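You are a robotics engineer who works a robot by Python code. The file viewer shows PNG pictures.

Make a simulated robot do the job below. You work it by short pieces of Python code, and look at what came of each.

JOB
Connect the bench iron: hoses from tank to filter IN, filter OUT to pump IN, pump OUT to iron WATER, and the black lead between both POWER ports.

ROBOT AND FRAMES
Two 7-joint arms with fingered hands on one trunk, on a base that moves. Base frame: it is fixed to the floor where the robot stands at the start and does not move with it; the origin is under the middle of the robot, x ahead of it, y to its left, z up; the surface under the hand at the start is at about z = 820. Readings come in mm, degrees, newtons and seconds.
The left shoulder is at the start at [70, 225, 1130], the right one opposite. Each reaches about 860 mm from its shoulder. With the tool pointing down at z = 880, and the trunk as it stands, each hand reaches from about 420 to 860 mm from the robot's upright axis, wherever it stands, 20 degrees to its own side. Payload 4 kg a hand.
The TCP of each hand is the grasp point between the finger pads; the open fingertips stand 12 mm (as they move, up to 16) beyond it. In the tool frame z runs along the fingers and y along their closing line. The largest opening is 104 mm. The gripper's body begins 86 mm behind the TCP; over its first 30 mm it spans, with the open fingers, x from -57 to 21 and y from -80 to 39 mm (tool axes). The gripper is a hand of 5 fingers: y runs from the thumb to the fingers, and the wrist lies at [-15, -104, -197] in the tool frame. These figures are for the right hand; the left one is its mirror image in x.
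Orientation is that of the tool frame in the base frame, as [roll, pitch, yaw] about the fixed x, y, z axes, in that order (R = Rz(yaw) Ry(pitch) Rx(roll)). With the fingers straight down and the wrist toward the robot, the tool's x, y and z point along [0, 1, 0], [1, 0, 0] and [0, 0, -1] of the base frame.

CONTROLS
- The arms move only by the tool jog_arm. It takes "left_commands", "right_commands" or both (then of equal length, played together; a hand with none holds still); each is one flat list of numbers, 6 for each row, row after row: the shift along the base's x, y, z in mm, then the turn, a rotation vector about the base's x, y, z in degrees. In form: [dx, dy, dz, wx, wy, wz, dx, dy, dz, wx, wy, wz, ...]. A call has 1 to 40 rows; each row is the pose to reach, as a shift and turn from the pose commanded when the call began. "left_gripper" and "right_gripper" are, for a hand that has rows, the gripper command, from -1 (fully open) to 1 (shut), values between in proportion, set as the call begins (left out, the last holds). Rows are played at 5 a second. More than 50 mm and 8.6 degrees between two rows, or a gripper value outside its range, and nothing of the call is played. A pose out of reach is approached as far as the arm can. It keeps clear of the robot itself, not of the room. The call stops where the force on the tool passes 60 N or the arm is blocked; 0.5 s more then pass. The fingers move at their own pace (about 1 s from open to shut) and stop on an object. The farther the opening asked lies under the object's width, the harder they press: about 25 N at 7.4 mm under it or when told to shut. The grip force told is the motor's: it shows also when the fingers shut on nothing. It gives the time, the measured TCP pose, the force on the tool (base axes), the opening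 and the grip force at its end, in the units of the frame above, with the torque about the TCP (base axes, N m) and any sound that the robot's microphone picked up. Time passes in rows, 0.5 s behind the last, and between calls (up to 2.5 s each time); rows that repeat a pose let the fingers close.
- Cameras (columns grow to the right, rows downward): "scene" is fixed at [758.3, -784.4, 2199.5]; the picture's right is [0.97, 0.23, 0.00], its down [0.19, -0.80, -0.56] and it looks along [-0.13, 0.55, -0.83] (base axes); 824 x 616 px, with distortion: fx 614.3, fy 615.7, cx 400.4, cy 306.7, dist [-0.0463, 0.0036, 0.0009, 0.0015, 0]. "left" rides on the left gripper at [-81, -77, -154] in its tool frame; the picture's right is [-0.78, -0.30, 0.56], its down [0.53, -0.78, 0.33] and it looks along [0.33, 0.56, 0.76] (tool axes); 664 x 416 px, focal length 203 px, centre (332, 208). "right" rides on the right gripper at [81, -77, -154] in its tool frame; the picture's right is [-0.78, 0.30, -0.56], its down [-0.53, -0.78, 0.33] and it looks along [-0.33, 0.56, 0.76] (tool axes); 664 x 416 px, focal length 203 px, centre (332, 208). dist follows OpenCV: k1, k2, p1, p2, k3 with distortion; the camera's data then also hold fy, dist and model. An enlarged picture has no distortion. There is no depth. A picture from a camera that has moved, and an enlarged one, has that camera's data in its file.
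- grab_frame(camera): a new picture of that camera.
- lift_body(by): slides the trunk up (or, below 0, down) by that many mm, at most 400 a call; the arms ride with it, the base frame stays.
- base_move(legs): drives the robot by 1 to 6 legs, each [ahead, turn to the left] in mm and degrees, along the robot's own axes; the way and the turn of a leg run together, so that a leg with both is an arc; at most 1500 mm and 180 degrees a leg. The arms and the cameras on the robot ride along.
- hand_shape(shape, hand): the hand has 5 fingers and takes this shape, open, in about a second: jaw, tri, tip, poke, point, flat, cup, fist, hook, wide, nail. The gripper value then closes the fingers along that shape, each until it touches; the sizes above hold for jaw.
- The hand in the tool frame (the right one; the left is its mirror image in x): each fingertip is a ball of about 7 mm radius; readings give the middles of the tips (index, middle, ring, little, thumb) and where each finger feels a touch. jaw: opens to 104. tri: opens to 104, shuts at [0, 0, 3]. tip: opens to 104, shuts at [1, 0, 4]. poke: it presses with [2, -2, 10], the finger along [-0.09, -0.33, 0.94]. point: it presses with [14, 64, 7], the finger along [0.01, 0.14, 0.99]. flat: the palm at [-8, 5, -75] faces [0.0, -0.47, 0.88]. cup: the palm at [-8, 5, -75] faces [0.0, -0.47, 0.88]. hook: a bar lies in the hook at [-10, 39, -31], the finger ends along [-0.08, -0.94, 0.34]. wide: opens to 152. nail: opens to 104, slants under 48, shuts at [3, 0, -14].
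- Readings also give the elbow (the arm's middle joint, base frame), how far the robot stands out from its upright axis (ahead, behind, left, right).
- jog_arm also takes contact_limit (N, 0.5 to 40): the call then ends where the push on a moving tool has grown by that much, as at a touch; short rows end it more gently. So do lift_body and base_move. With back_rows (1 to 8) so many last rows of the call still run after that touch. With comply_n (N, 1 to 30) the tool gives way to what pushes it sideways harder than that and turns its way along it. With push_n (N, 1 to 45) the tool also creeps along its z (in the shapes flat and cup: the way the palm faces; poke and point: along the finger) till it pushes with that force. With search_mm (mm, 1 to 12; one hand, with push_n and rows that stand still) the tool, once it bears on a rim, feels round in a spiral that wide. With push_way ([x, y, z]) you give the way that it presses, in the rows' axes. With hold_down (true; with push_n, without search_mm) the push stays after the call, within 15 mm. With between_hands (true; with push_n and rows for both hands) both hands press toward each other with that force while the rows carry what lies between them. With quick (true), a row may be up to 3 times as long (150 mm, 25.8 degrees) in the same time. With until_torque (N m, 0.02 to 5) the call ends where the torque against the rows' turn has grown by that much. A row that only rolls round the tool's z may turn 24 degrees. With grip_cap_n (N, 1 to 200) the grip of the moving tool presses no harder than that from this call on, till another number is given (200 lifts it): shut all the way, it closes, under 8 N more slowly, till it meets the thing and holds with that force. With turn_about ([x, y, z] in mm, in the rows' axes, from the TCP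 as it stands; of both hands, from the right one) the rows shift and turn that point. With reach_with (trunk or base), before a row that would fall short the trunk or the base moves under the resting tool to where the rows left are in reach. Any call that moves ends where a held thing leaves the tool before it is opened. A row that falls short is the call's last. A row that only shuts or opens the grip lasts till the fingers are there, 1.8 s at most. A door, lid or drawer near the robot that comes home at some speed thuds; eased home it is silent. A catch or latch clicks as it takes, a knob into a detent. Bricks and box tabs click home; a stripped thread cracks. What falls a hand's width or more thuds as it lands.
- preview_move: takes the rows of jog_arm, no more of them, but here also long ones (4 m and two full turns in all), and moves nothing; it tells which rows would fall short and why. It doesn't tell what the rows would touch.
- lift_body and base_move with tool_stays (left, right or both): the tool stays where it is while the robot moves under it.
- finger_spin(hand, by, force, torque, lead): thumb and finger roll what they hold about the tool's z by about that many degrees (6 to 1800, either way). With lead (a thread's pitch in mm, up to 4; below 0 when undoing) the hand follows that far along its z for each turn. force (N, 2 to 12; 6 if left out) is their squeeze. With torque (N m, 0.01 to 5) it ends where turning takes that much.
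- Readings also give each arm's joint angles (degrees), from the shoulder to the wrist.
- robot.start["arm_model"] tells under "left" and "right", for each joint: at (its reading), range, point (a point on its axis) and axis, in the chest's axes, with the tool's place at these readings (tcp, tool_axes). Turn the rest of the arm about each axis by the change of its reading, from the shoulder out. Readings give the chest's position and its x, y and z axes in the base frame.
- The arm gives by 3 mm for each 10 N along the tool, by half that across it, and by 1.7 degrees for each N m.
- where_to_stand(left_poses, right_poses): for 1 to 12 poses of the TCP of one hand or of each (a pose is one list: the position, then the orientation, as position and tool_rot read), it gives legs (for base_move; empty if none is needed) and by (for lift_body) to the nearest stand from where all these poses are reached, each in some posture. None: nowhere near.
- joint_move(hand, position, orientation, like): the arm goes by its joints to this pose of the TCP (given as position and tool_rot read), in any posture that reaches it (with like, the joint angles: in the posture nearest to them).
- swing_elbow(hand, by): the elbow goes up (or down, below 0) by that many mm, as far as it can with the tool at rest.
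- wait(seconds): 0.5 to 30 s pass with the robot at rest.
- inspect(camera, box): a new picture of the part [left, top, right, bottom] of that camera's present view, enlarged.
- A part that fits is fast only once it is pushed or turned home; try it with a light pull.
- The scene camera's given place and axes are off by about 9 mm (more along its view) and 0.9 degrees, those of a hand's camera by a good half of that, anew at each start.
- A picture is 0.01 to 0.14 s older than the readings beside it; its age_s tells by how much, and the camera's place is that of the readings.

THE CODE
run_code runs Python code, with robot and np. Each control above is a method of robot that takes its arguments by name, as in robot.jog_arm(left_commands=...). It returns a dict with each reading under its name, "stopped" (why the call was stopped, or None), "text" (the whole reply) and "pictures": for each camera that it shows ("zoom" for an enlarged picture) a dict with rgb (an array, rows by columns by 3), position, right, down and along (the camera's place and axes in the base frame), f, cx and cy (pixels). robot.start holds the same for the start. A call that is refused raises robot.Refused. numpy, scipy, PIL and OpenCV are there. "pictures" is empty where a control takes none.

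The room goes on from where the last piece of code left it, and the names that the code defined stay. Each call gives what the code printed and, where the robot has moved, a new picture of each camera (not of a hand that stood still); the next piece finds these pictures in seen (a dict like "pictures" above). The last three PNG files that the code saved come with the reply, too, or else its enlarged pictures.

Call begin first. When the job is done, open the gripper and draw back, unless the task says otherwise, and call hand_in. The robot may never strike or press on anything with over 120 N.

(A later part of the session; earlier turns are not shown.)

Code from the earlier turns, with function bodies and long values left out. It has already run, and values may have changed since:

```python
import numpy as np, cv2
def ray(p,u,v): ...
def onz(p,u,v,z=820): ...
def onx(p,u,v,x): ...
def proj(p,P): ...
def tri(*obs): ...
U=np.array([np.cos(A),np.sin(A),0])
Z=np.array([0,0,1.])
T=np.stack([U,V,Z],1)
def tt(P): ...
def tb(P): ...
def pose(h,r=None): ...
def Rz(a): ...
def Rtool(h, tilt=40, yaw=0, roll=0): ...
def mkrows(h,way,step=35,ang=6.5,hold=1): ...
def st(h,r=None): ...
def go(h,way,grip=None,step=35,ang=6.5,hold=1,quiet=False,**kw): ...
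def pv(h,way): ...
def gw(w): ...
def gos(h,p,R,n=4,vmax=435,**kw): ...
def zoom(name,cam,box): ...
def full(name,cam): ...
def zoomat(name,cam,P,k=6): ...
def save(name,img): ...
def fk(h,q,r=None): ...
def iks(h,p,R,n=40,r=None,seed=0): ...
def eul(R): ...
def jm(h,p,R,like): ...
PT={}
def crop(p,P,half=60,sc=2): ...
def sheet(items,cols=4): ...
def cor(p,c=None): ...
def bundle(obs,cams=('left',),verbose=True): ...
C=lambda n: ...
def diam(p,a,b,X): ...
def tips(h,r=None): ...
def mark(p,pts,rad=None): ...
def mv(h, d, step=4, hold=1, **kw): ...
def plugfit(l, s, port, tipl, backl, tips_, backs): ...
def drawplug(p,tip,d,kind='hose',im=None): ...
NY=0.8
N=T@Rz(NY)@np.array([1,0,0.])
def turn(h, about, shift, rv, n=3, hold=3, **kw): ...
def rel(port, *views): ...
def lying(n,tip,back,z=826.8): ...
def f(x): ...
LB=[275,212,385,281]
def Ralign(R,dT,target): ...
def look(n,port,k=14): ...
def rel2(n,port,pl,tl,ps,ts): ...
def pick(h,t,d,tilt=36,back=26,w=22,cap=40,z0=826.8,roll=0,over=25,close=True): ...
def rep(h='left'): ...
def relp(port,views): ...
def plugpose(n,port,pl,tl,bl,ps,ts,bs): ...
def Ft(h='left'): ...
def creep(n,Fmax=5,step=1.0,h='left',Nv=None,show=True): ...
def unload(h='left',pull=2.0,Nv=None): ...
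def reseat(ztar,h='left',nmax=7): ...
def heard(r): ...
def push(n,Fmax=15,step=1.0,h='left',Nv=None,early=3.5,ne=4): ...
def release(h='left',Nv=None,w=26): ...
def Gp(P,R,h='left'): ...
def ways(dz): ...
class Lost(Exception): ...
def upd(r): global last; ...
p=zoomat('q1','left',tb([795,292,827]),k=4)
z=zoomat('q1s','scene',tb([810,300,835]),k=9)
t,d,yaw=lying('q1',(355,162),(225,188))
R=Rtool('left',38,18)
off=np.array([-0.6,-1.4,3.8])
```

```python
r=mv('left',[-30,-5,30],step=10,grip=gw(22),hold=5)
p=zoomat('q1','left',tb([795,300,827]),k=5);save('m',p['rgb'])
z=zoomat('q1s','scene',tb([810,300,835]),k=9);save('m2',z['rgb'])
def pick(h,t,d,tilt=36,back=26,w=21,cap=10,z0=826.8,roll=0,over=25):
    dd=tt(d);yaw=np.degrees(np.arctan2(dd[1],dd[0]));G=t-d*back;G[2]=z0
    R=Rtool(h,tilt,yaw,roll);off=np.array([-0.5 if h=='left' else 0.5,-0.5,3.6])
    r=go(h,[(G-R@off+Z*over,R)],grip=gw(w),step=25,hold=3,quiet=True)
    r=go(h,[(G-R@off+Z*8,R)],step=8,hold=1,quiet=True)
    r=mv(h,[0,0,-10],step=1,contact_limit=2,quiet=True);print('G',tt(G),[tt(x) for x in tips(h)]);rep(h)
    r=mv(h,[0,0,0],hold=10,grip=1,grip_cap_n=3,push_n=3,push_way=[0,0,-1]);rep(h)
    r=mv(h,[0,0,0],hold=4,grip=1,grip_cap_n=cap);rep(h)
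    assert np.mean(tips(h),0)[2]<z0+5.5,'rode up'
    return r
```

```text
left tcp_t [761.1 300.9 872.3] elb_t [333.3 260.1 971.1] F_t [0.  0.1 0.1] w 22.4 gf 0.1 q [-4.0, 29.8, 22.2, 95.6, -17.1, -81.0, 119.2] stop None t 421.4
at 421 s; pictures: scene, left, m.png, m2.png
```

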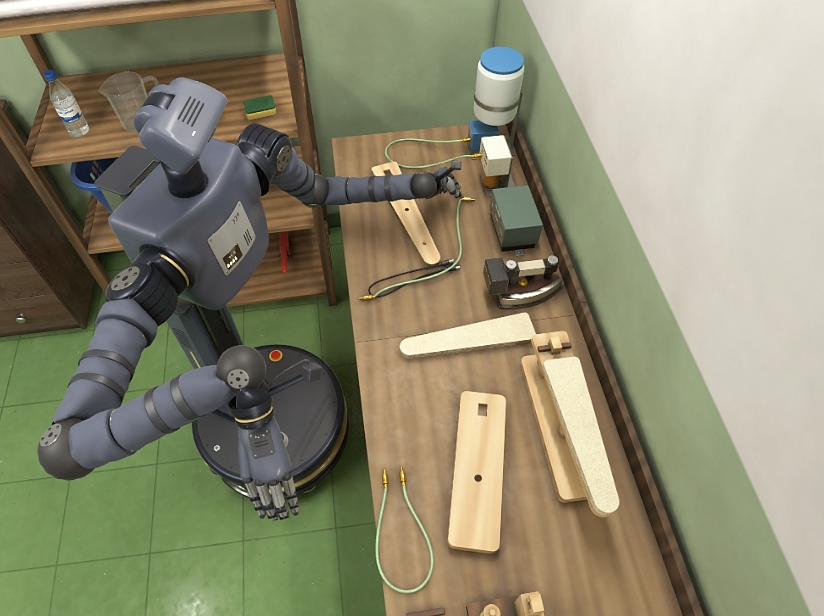

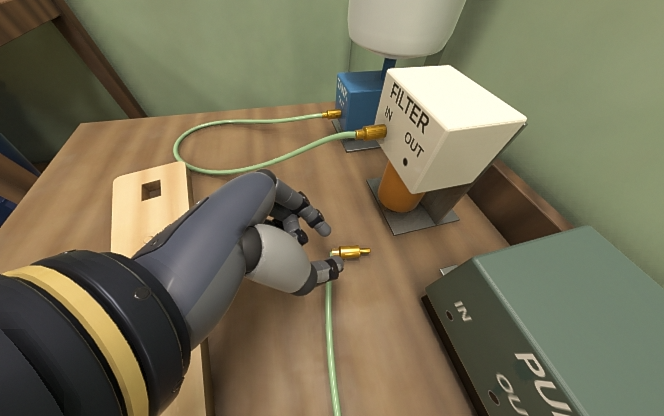

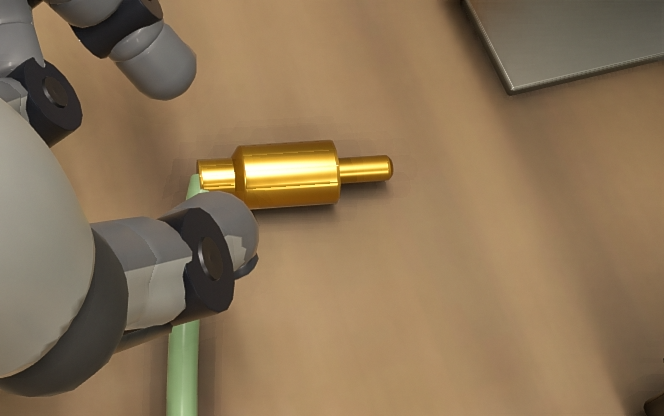

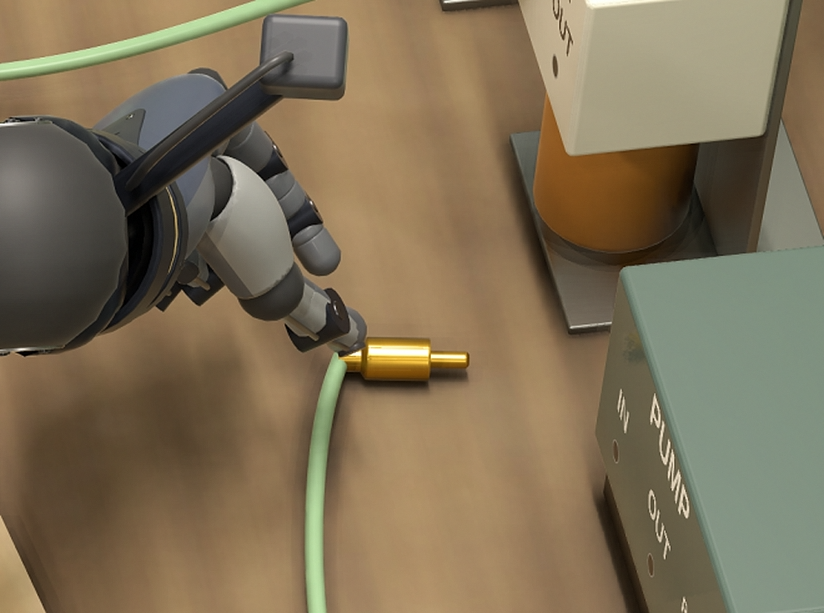

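```python
t,d,yaw=lying('q1',(391,168),(198,175));lying('q1s',(469,359),(341,359))
r=pick('left',t,d,tilt=36,cap=10,back=26.5,over=22)
r=mv('left',[0,0,9],step=3,hold=1);rep()
R=Rtool('left',36,18);off=np.array([-0.6,-1.0,3.8])
r=go('left',[(tb([830,314,842])-R@off,R),(tb([854.8,322.5,840])-R@off,R)],step=6,ang=3.5,hold=2)
print([tt(x) for x in tips('left')])
p=zoom('h0','left',LB);save('m',mark(p,[tb([855.2,317.6,823.4]),tb([855,345,823.4]),tb([890,318,823.4])]))
z=zoomat('h0s','scene',tb([835,320,870]),k=7);save('m2',z['rgb'])
```

```text
tip [815.3 303.  826.8] len 46.19663168137626 yaw -10.714691251436873
tip [816.4 304.4 826.8] len 44.702597954809505 yaw -7.573770171611752
G [789.3 307.9 826.8] [array([792.5, 325.4, 829. ]), array([786.8, 290.4, 829.3])]
   tips [0.6, 17.6, 3.5] [-0.3, -17.9, 3.6] touch [(4, [4.8, -19.9, 10.4])] z [np.float64(829.0), np.float64(829.3)]
left tcp_t [787.8 308.4 832. ] elb_t [335.9 278.4 984.1] F_t [-0.3 -0.   3. ] w 9.9 gf 2.7 q [-5.6, 33.7, 21.3, 85.9, -8.9, -64.6, 111.9] stop None t 429.1
   tips [-0.9, 12.3, 3.8] [-1.1, -14.1, 2.5] touch [(0, [-0.6, 6.9, 5.3]), (4, [1.6, -10.0, 5.9])] z [np.float64(829.5), np.float64(830.6)]
left tcp_t [787.8 308.4 831.9] elb_t [337.2 280.1 983.6] F_t [ 0.5 -0.1  3.6] w 8.9 gf 9.7 q [-5.5, 33.7, 21.3, 85.9, -8.9, -64.6, 111.9] stop None t 430.2
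   tips [-1.0, 11.1, 4.1] [-1.5, -13.0, 2.7] touch [(0, [-0.8, 6.2, 5.3]), (4, [-0.6, -8.2, 4.3])] z [np.float64(829.2), np.float64(830.6)]
left tcp_t [788.  308.  839.7] elb_t [336.1 280.  985.1] F_t [-0.1 -0.2  0. ] w 9.5 gf 3.9 q [-5.7, 34.0, 21.7, 87.2, -8.4, -65.9, 111.2] stop None t 431.3
   tips [-1.4, 11.4, 4.2] [0.4, -12.9, 3.4] touch [(0, [0.4, 6.9, 4.9]), (4, [1.1, -8.2, 3.6])] z [np.float64(837.1), np.float64(836.7)]
left tcp_t [853.9 321.8 842.2] elb_t [ 451.4  193.5 1009. ] F_t [-0.2  0.  -0.3] w 10.8 gf 5.2 q [25.1, 31.1, 15.2, 56.1, -28.5, -77.2, 129.0] stop None t 434.5
[array([853.8, 333.8, 839.6]), array([861.3, 308.9, 841.1])]
at 435 s; pictures: scene, left, m.png, m2.png
```

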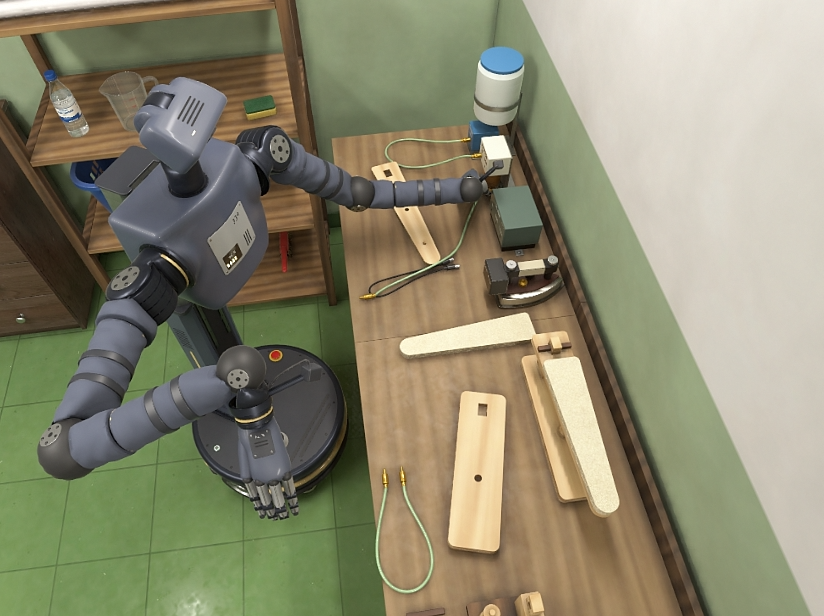

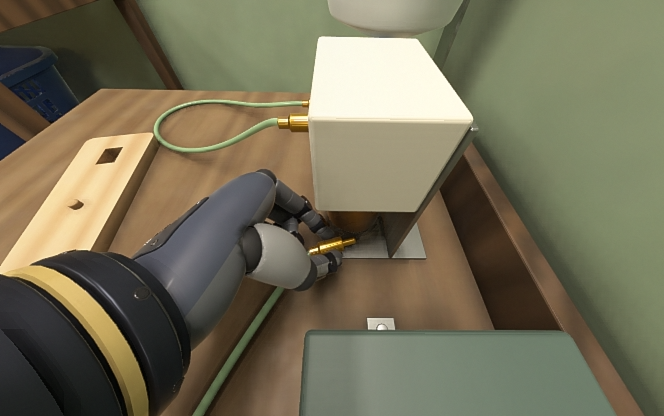

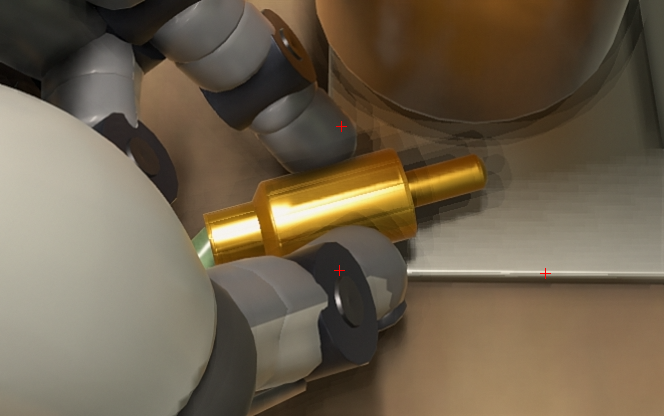

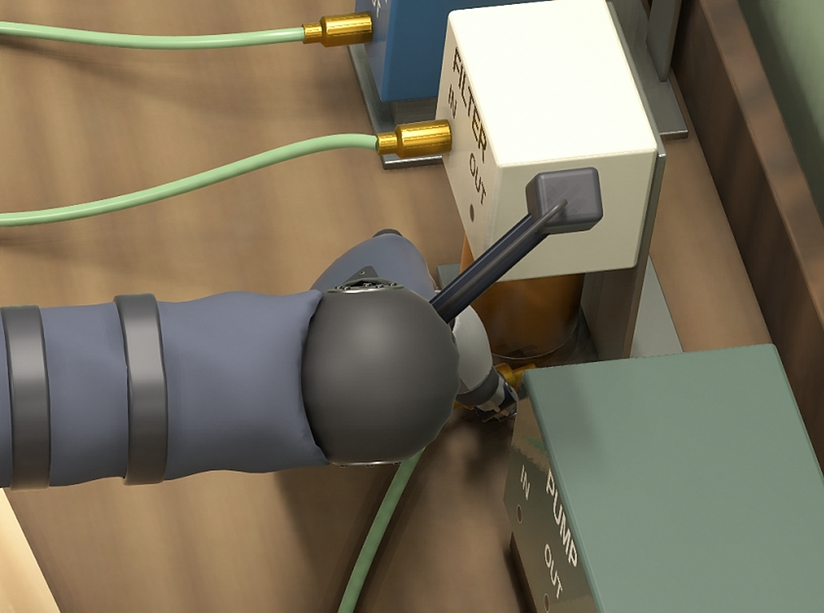

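```python
r=mv('left',[-3.5,0.5,0],step=1,hold=1)
reseat(830.7)
```

```text
left tcp_t [849.9 322.2 842.1] elb_t [ 448.2  192.3 1007.1] F_t [-0.9 -0.1 -0.8] w 10.8 gf 4.7 q [24.1, 31.0, 15.7, 57.5, -28.3, -77.6, 128.8] stop None t 435.8
left tcp_t [849.7 322.2 836.3] elb_t [ 447.3  193.7 1006.9] F_t [0.3 0.2 0.4] w 11.0 gf 4.8 q [24.2, 30.8, 15.6, 56.3, -28.6, -76.6, 129.5] stop stopped in row 12 (left hand): the force on the tool changed by as much as was asked; the commanded pose now lies on the row's line, as far along as the tool got t 438.7
   tips [-1.4, 10.6, 4.3] [-1.8, -14.6, 2.8] touch [(0, [-0.7, 7.3, 4.2]), (4, [-0.4, -8.6, 3.8])] z [np.float64(833.6), np.float64(835.2)]
   tips [-1.7, 11.7, 3.3] [-0.1, -14.1, 3.1] touch [(0, [-0.5, 7.0, 4.7]), (4, [0.2, -7.9, 4.9])] z [np.float64(834.7), np.float64(834.0)]
[-1.  -0.4  2.1]
   tips [-1.7, 11.7, 3.3] [-0.3, -15.3, 3.2] touch [(0, [0.1, 6.0, 4.3]), (4, [0.4, -8.4, 4.0])] z [np.float64(834.0), np.float64(833.4)]
[-0.9  0.2  1.6]
   tips [-1.7, 11.7, 3.3] [-0.3, -15.3, 3.2] touch [(0, [-1.2, 6.8, 4.3]), (4, [0.2, -8.4, 2.8])] z [np.float64(832.0), np.float64(831.4)]
[-0.2  0.4  1.8]
   tips [-1.7, 11.7, 3.3] [-0.3, -15.3, 3.2] touch [(0, [-1.0, 6.1, 3.9]), (4, [-0.5, -8.7, 2.9])] z [np.float64(831.6), np.float64(830.9)]
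[-0.8 -0.3  2.1]
   tips [-0.1, 12.6, 4.3] [0.1, -13.6, 3.9] touch [(0, [-1.1, 6.3, 5.2]), (4, [2.1, -10.9, 6.7])] z [np.float64(829.8), np.float64(830.0)]
at 445 s; pictures: scene, left, m0.png
```

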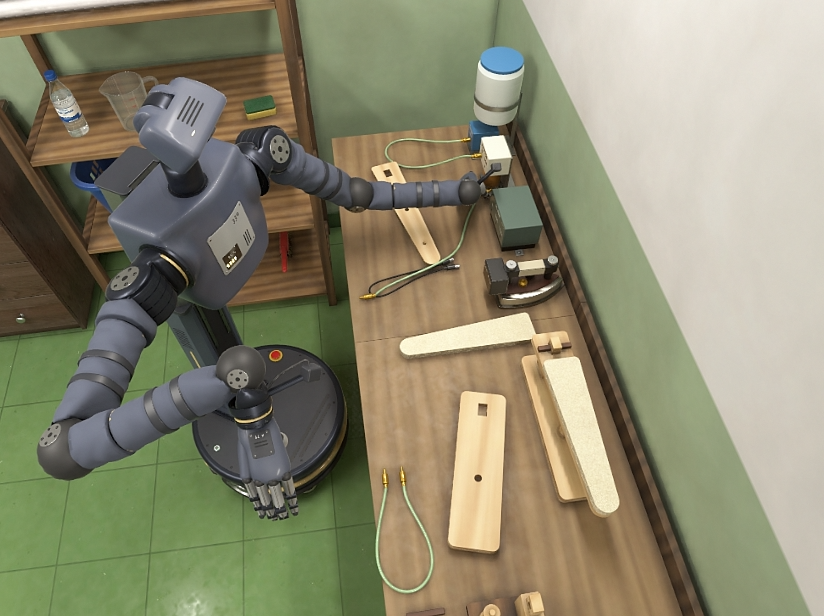

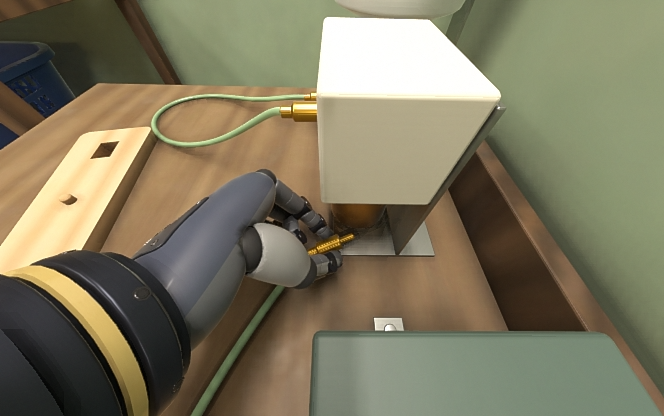

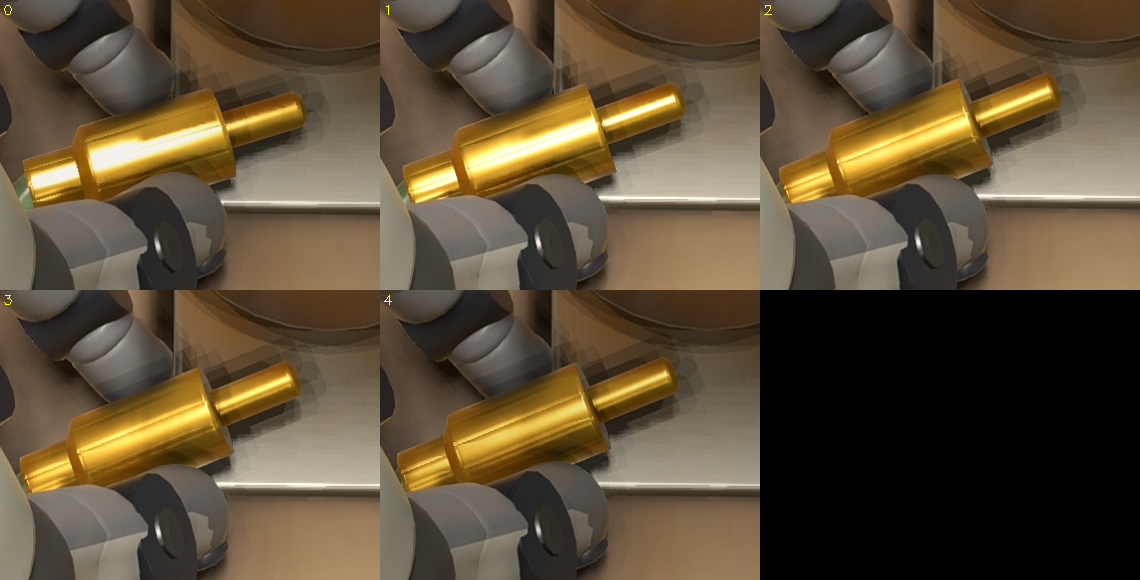

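```python
r=mv('left',[0,0,0],hold=4,grip=1,grip_cap_n=6);rep()
r=mv('left',[0,0,7],step=1.5,hold=1);rep()
c=np.mean(tips('left'),0);print(tt(c))
r=turn('left',c,[4.0,-1.2,0],[0,0,7],n=4)
p=zoom('h0','left',LB);save('m',p['rgb']);print([tt(x) for x in tips('left')])
reseat(830.9)
```

```text
left tcp_t [849.6 323.2 832.8] elb_t [ 451.2  192.6 1007.9] F_t [-0.2 -0.3  2. ] w 8.9 gf 2.9 q [24.3, 30.7, 15.5, 55.4, -28.8, -76.0, 130.0] stop None t 446.3
   tips [-0.9, 12.0, 3.7] [0.6, -15.4, 3.0] touch [(0, [0.0, 7.9, 4.5]), (4, [0.8, -9.5, 6.1])] z [np.float64(830.3), np.float64(830.1)]
left tcp_t [849.  322.8 837.2] elb_t [ 449.7  190.5 1005.3] F_t [-0.4 -0.1 -0.1] w 9.0 gf 3.1 q [24.2, 30.8, 15.7, 56.6, -28.6, -76.9, 129.3] stop None t 447.6
   tips [-0.9, 12.0, 3.7] [0.6, -15.4, 3.0] touch [(0, [-1.5, 7.3, 3.8]), (4, [0.6, -8.0, 3.0])] z [np.float64(834.7), np.float64(834.5)]
[851.5 321.8 834.6]
left tcp_t [853.2 322.3 838.4] elb_t [ 470.1  173.3 1021.2] F_t [ 0.   0.2 -0.2] w 9.0 gf 3.0 q [30.6, 30.2, 14.5, 48.4, -32.5, -79.3, 135.0] stop None t 449.1
[array([850.8, 334.4, 835.9]), array([860.8, 308.8, 835.7])]
left tcp_t [852.6 322.6 832.1] elb_t [ 470.1  173.3 1021.2] F_t [-0.8  0.2  0.6] w 9.0 gf 2.7 q [30.7, 30.1, 14.4, 47.5, -32.6, -78.7, 135.6] stop stopped in row 9 (left hand): the force on the tool changed by as much as was asked; the commanded pose now lies on the row's line, as far along as the tool got t 451.5
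   tips [-0.9, 12.0, 3.7] [0.6, -15.4, 3.0] touch [(0, [-1.3, 7.1, 3.6]), (4, [-0.5, -7.8, 3.2])] z [np.float64(829.6), np.float64(829.4)]
   tips [-1.5, 12.3, 4.6] [0.6, -15.4, 3.0] touch [(0, [-0.9, 7.9, 5.5]), (4, [0.2, -7.5, 4.1])] z [np.float64(829.5), np.float64(829.7)]
at 453 s; pictures: scene, left, m.png, m0.png
```

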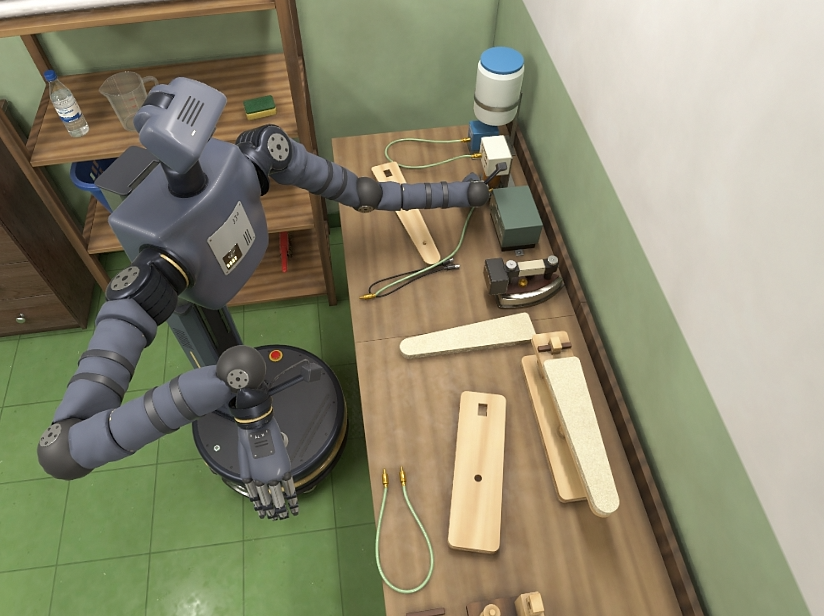

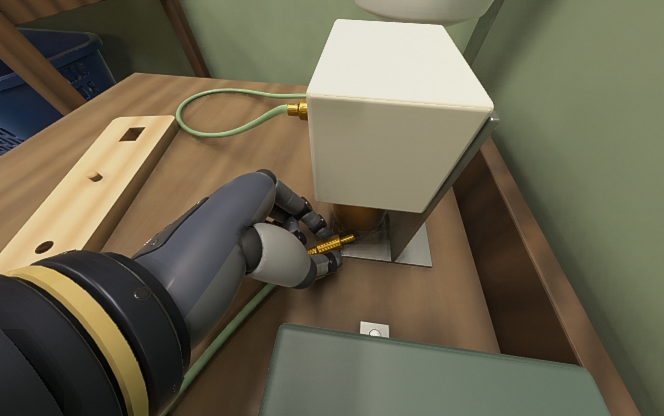

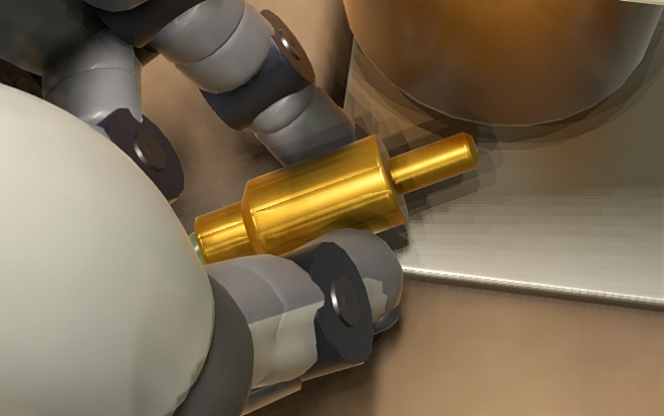

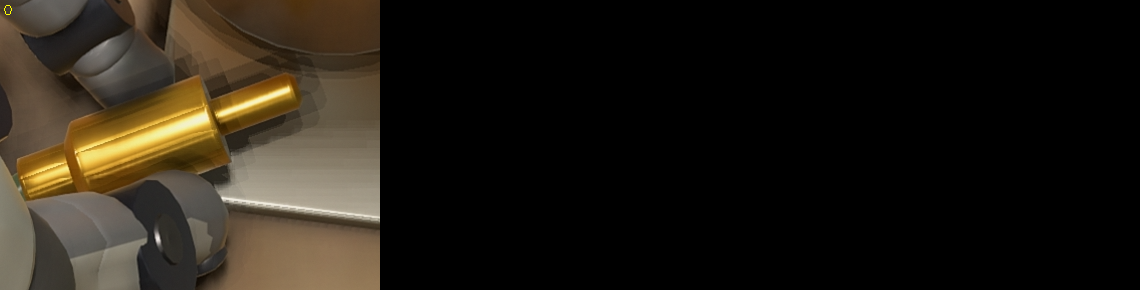

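```python
r=mv('left',[0,0,0],hold=4,grip=1,grip_cap_n=6,quiet=True)
r=mv('left',[0,0,8],step=1.5,hold=1);rep()
R=Rtool('left',37,12,9);off=np.array([-0.5,-1.5,3.6])
r=go('left',[(tb([859.5,322,839])-R@off,R)],step=3,ang=3,hold=2)
p=zoom('h0','left',LB);save('m',p['rgb']);print([tt(x) for x in tips('left')])
reseat(831.3)
r=mv('left',[0,0,-1],hold=3);rep()
p=zoom('h0','left',LB);save('m2',p['rgb'])
```

```text
left tcp_t [852.2 321.3 841.2] elb_t [ 467.7  178.5 1016.7] F_t [-0.1 -0.4 -0.1] w 7.7 gf 2.8 q [30.3, 30.2, 14.7, 49.6, -32.4, -80.0, 134.5] stop None t 455.8
   tips [-1.5, 12.3, 4.6] [0.6, -15.4, 3.0] touch [(0, [-0.9, 7.4, 4.0]), (4, [0.1, -8.3, 2.4])] z [np.float64(838.3), np.float64(838.5)]
left tcp_t [858.4 322.3 842.4] elb_t [ 447.2  196.1 1010.1] F_t [-0.  -0.2 -0.3] w 6.9 gf 3.2 q [24.3, 31.4, 10.6, 54.4, -34.1, -74.6, 128.1] stop None t 457.5
[array([859.6, 335.4, 841.6]), array([863. , 310. , 837.8])]
left tcp_t [857.7 324.  835.8] elb_t [ 449.9  194.6 1009.7] F_t [-0.5 -0.   0.1] w 7.6 gf 3.0 q [24.6, 31.2, 10.4, 52.8, -34.5, -73.5, 129.2] stop stopped in row 12 (left hand): the force on the tool changed by as much as was asked; the commanded pose now lies on the row's line, as far along as the tool got t 460.5
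   tips [-1.1, 11.2, 5.7] [0.0, -13.5, 3.1] touch [(0, [-0.9, 6.7, 4.0]), (4, [-0.3, -8.2, 4.6])] z [np.float64(833.7), np.float64(831.2)]
   tips [-1.4, 11.9, 4.1] [0.5, -13.9, 2.7] touch [(0, [-0.9, 7.0, 4.3]), (4, [0.4, -9.6, 5.9])] z [np.float64(835.5), np.float64(831.4)]
[ 0.1 -0.2  1. ]
   tips [-1.4, 11.9, 4.1] [0.5, -13.9, 2.7] touch [(0, [-0.5, 7.1, 3.4]), (4, [1.7, -10.8, 6.1])] z [np.float64(835.5), np.float64(831.4)]
[-0.2 -0.   3.2]
   tips [-1.4, 11.9, 4.1] [-1.4, -13.5, 2.6] touch [(0, [-0.4, 6.1, 4.3]), (4, [2.0, -10.3, 6.8])] z [np.float64(835.0), np.float64(832.2)]
[-0.9 -1.2  4.7]
   tips [-1.4, 11.9, 4.1] [-1.4, -13.5, 2.6] touch [(0, [-1.1, 7.3, 3.3]), (4, [1.8, -11.8, 8.0])] z [np.float64(834.7), np.float64(832.0)]
[-2.2 -1.4  7.9]
   tips [-1.4, 11.9, 4.1] [-1.4, -13.0, 2.7] touch [(0, [1.0, 8.9, 7.2]), (4, [2.3, -11.7, 8.1])] z [np.float64(833.3), np.float64(830.5)]
left tcp_t [857.5 322.5 833.7] elb_t [ 451.3  190.4 1007.1] F_t [-1.6 -1.2  8.9] w 8.7 gf 1.7 q [24.7, 31.1, 10.4, 52.2, -34.8, -72.8, 129.9] stop None t 468.1
   tips [-1.4, 11.9, 4.1] [-2.3, -12.9, 2.4] touch [(0, [1.1, 10.0, 6.9]), (4, [1.8, -11.8, 8.2])] z [np.float64(833.2), np.float64(831.2)]
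at 468 s; pictures: scene, left, m.png, m0.png, m2.png
```

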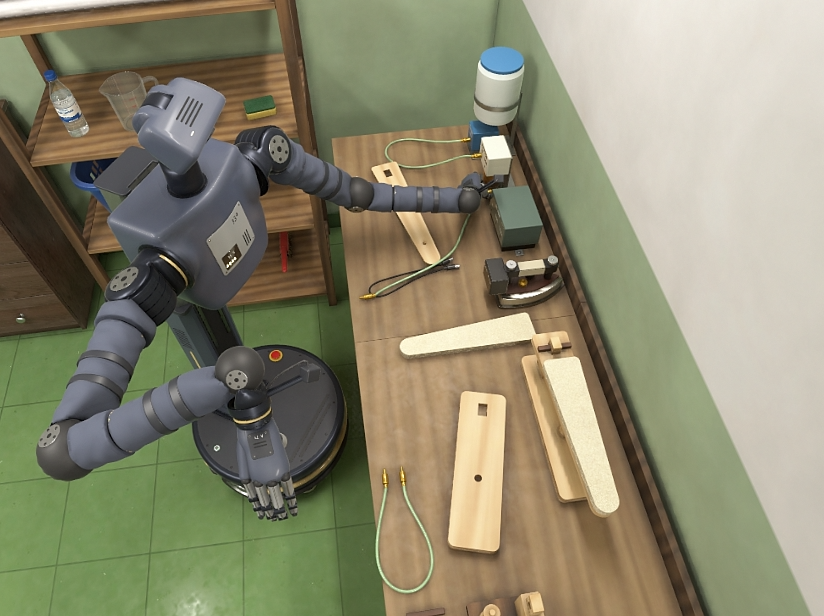

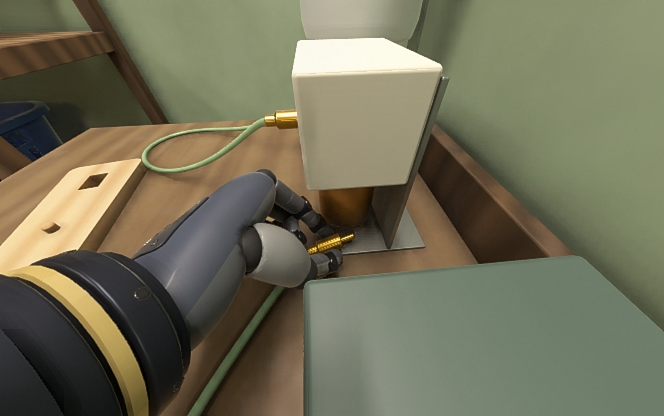

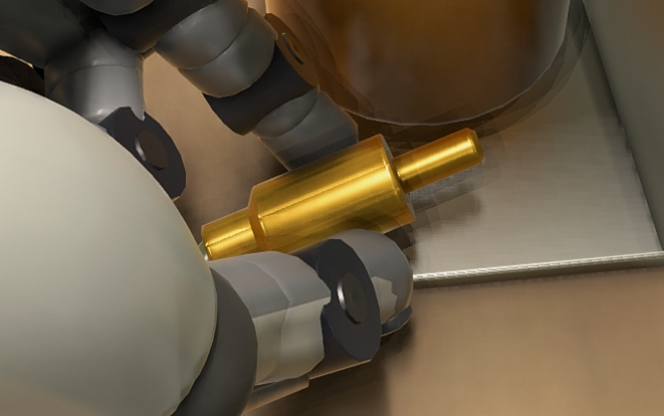

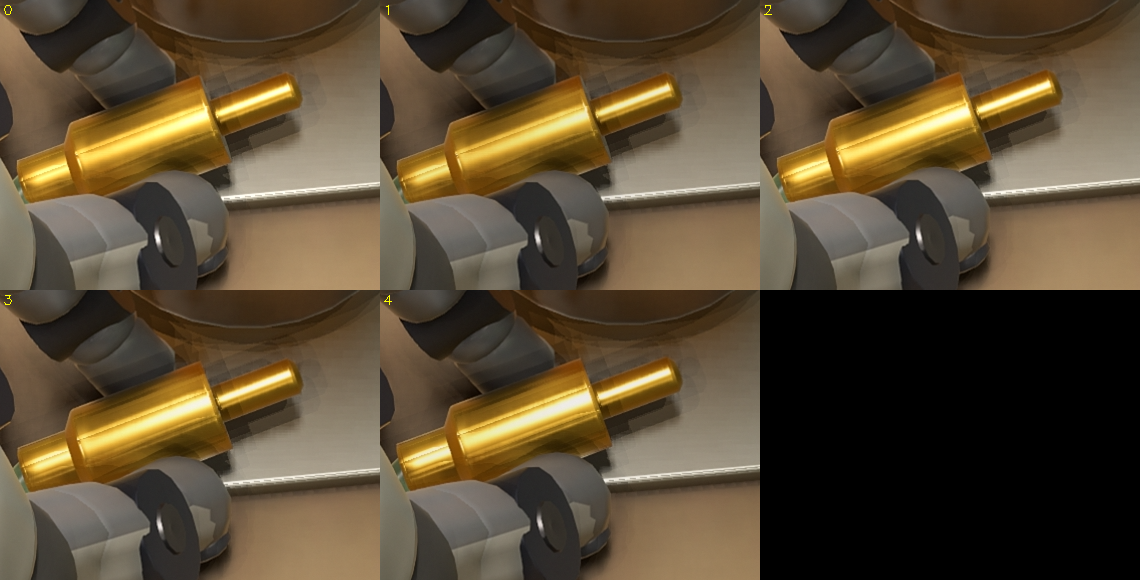

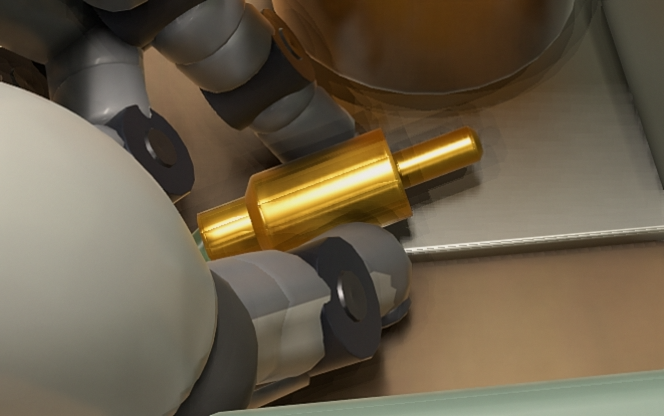

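```python
r=mv('left',[0,0,3.5],step=1,hold=2);rep()
r=mv('left',[0,0,0],hold=6,grip=1,grip_cap_n=200);rep()
r=mv('left',[0,0,7],step=1.5,hold=1);rep()
R=Rtool('left',34,NY)
r=go('left',[(tb([815,312,845]),None),(tb([790,315,880]),R),(tb([790,325,928]),R),(tb([795,340,928]),R)],step=9,ang=4,hold=3);rep()
port=PT['fout']
p=zoom('h1','left',LB);save('m',p['rgb'])
z=zoomat('h1s','scene',port-U*25,k=14);save('m2',z['rgb'])
```

```text
left tcp_t [856.7 321.1 834.5] elb_t [ 450.6  191.3 1006.8] F_t [-1.   0.4  4.5] w 6.7 gf 1.2 q [24.8, 31.1, 10.4, 52.4, -34.8, -73.3, 129.5] stop None t 469.4
   tips [-1.4, 12.8, 5.2] [-1.0, -13.2, 3.8] touch [(0, [-1.5, 8.2, 5.4]), (4, [2.4, -10.9, 8.3])] z [np.float64(833.2), np.float64(830.0)]
left tcp_t [858.9 321.7 834.4] elb_t [ 450.6  191.3 1006.8] F_t [ 0.5 -0.5  3.8] w 5.1 gf 25.0 q [24.8, 31.0, 10.4, 52.4, -34.7, -73.2, 129.5] stop None t 470.9
   tips [-0.7, 11.1, 5.1] [-1.0, -11.9, 3.1] touch [(0, [-1.7, 8.3, 3.2]), (4, [0.6, -8.2, 4.5])] z [np.float64(832.5), np.float64(830.7)]
left tcp_t [857.6 321.1 839. ] elb_t [ 449.5  193.9 1008. ] F_t [-0.  -0.3  0.4] w 4.3 gf 10.6 q [24.5, 31.2, 10.6, 53.6, -34.5, -74.1, 128.6] stop None t 472.2
   tips [-1.7, 10.4, 5.4] [0.1, -13.1, 1.9] touch [(0, [-0.9, 7.5, 5.1]), (4, [1.6, -7.7, 4.1])] z [np.float64(837.4), np.float64(835.4)]
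left tcp_t [795.9 341.9 929. ] elb_t [378.4 268.1 995. ] F_t [-0.2  0.  -0.2] w 5.1 gf 10.9 q [3.3, 35.7, 28.1, 91.0, -10.6, -83.8, 105.0] stop None t 476.6
   tips [-1.7, 10.4, 5.4] [-1.3, -13.1, 3.2] touch [(0, [-1.7, 7.3, 5.3]), (4, [-1.3, -7.8, 3.7])] z [np.float64(925.5), np.float64(927.1)]
at 477 s; pictures: scene, left, m.png, m2.png
```

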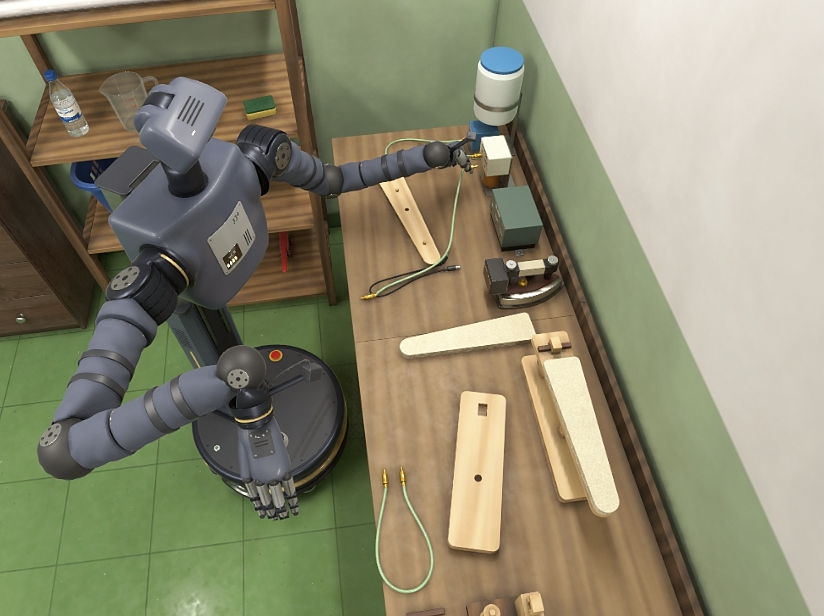

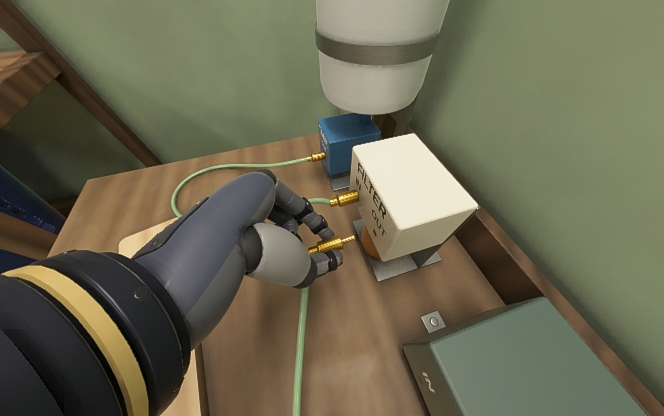

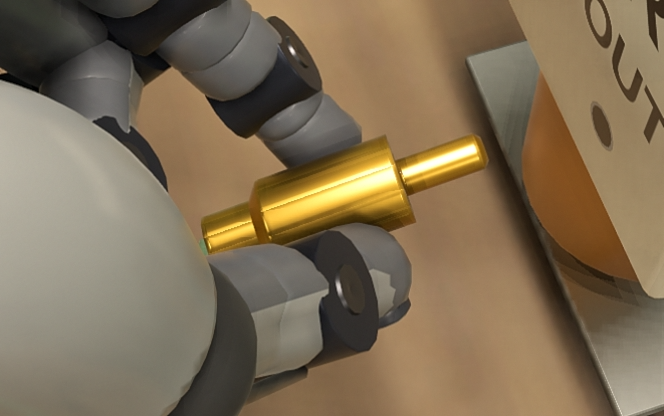

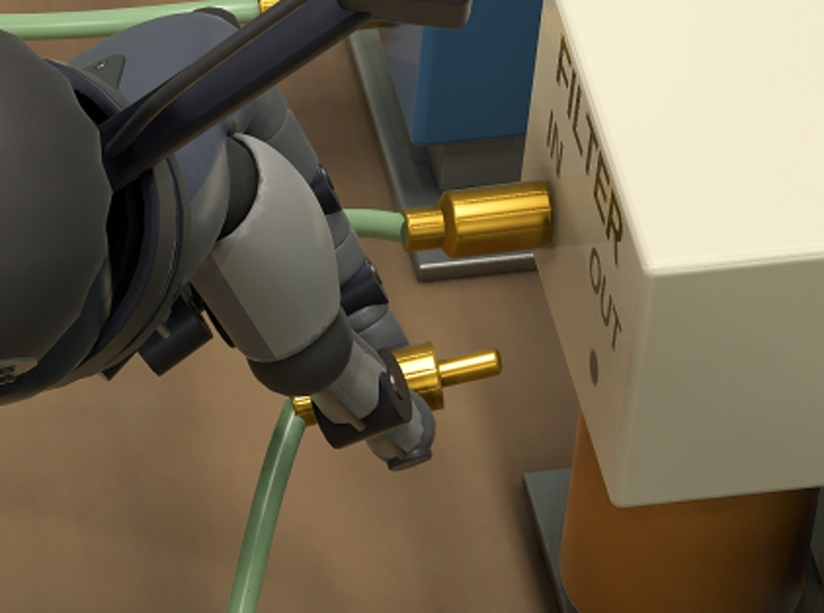

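```python
t,yaw,pitch=plugpose('h1',port,(602,125),(483,151),(205,237),(594,368),(500,361),(293,409))
def depth(t,yaw,pitch):
    d=T@Rz(yaw)@np.array([np.cos(np.radians(pitch)),0,np.sin(np.radians(pitch))]);c=np.mean(tips('left'),0);s=(t-c)@d;print('grip from tip %.1f'%s,'axis minus tips',tt(t-d*s-c))
depth(t,yaw,pitch)
r=turn('left',t,tt(port-N*8-t),[0,pitch,NY-yaw],n=6)
p=zoom('h1','left',LB);save('m',p['rgb'])
z=zoomat('h1s','scene',port-U*20,k=14);save('m2',z['rgb'])
```

```text
tip-port [-21.8  -1.6   6. ] [0.1, 0.1] [0.8, 0.8] len 45.9 yaw -3.2 pitch 12.8
grip from tip 23.3 axis minus tips [ 0.1  0.4 -0.2]
left tcp_t [809.8 341.3 927.5] elb_t [ 432.7  253.4 1024. ] F_t [ 0.1  0.1 -0.4] w 4.7 gf 11.2 q [16.3, 40.4, 20.0, 78.0, -10.2, -94.5, 100.5] stop None t 478.5
at 479 s; pictures: scene, left, m.png, m2.png
```

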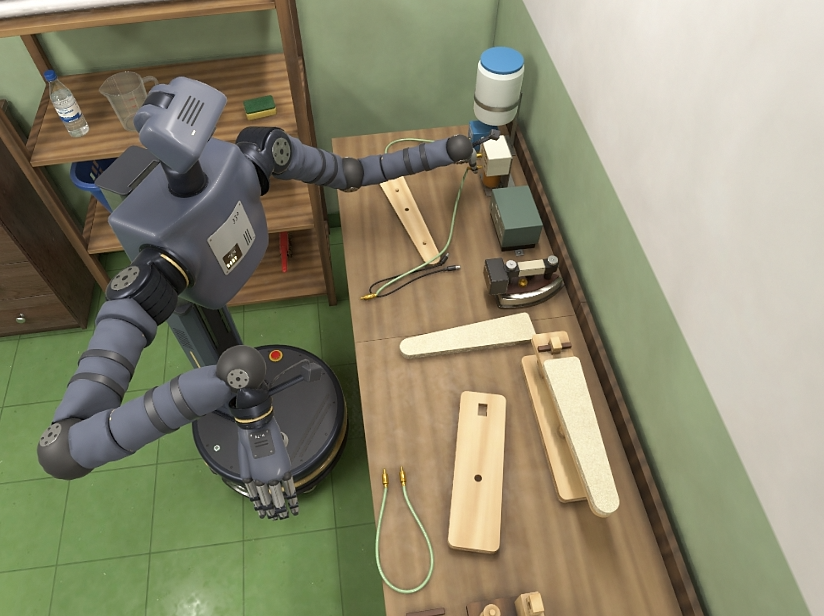

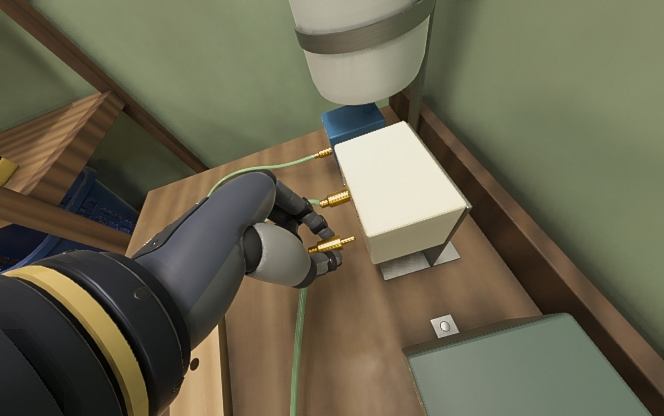

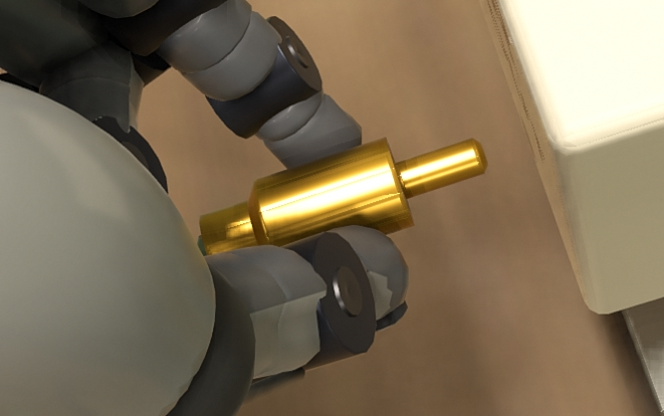

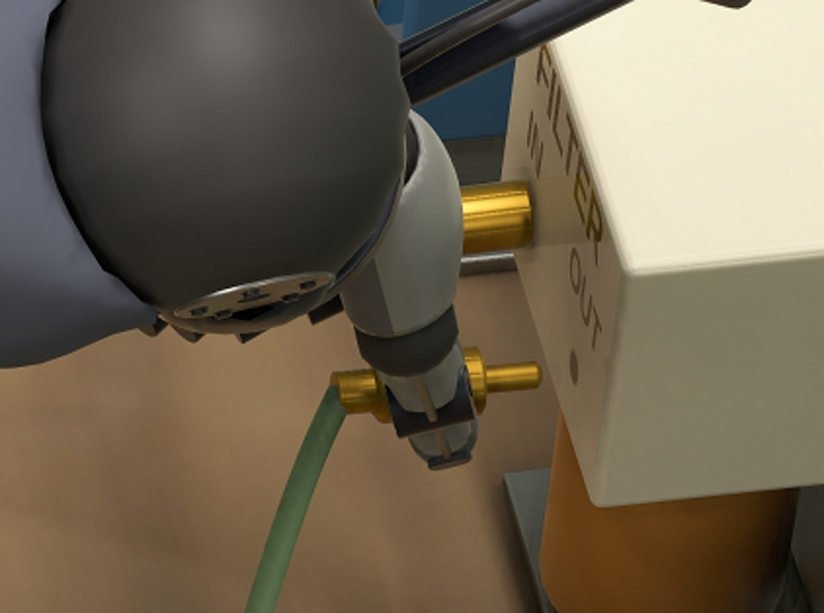

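```python
pl=proj(C('h1'),port);print(pl)
t,yaw,pitch=plugpose('h1',port,pl,(482,154),(203,235),(574,367.5),(542,375),(334,392))
d=tt(t-port)
r=mv('left',[-d[0]-2.0,-d[1],-d[2]],step=1.5,hold=3)
look('h2',port);print((proj(C('h2'),port)-[400,100])*3)
```

```text
[521.8 138. ]
tip-port [-6.8 -0.  -1.4] [0.1, 0.1] [0.2, 0.2] len 46.3 yaw 0.6 pitch -1.8
left tcp_t [813.6 340.6 928.4] elb_t [ 437.5  254.2 1024. ] F_t [-0.2 -0.2 -0.3] w 4.5 gf 11.3 q [17.3, 40.5, 19.5, 77.0, -10.4, -94.2, 100.5] stop None t 480.0
[324.3 113.8]
at 480 s; pictures: scene, left, m.png, m2.png
```

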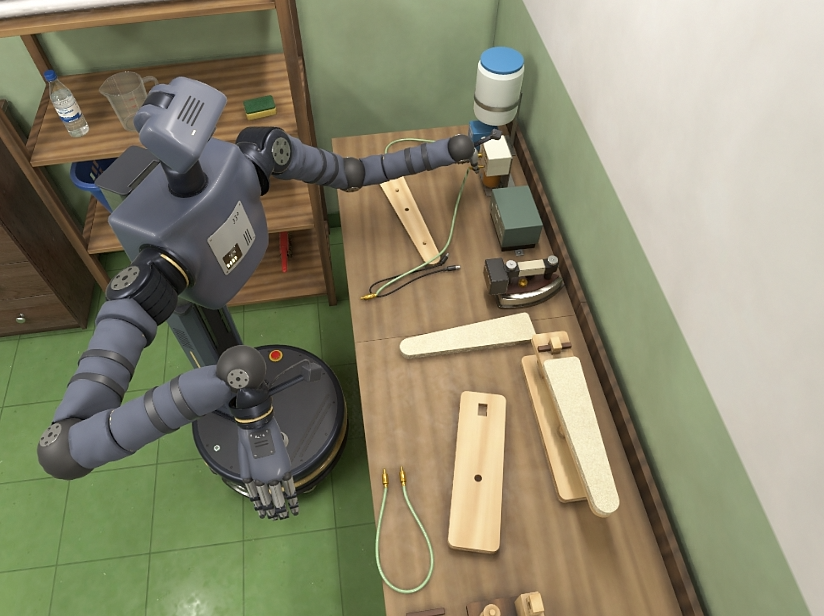

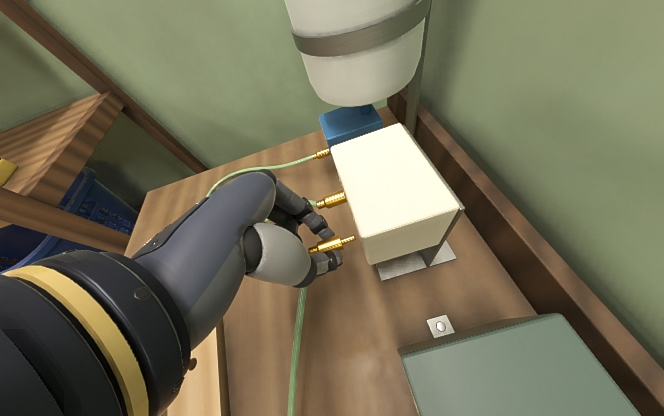

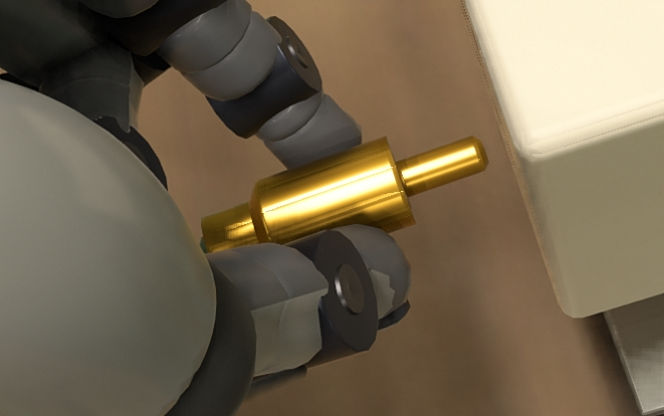

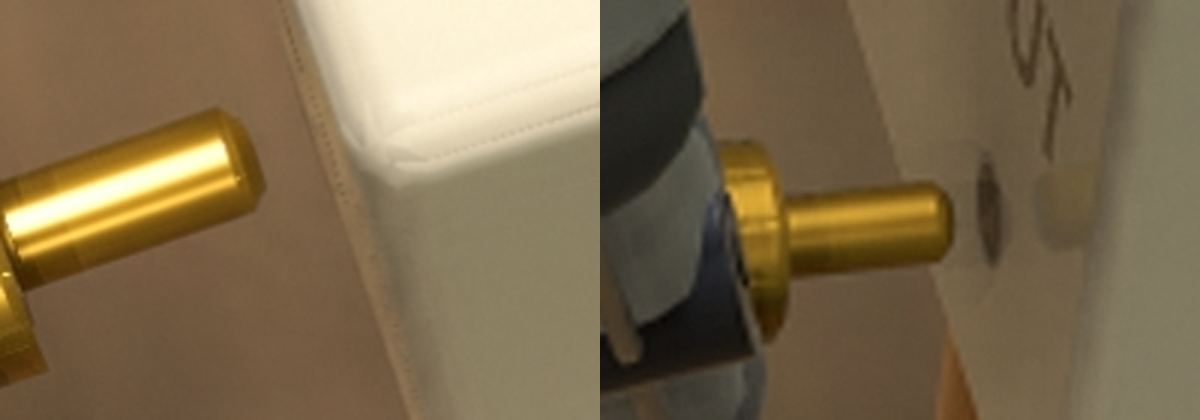

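```python
t=port+tb([-3,-0.5,0])
r=turn('left',t,[0.5,0.3,0],[0,-6.5,0],n=4)
look('h3',port)
```

```text
left tcp_t [814.4 341.8 926.3] elb_t [ 416.4  257.3 1009. ] F_t [-0.1 -0.3 -0.5] w 4.5 gf 11.0 q [12.9, 38.6, 22.2, 81.2, -11.6, -89.9, 104.5] stop None t 481.5
at 482 s; pictures: scene, left, m.png, m2.png
```

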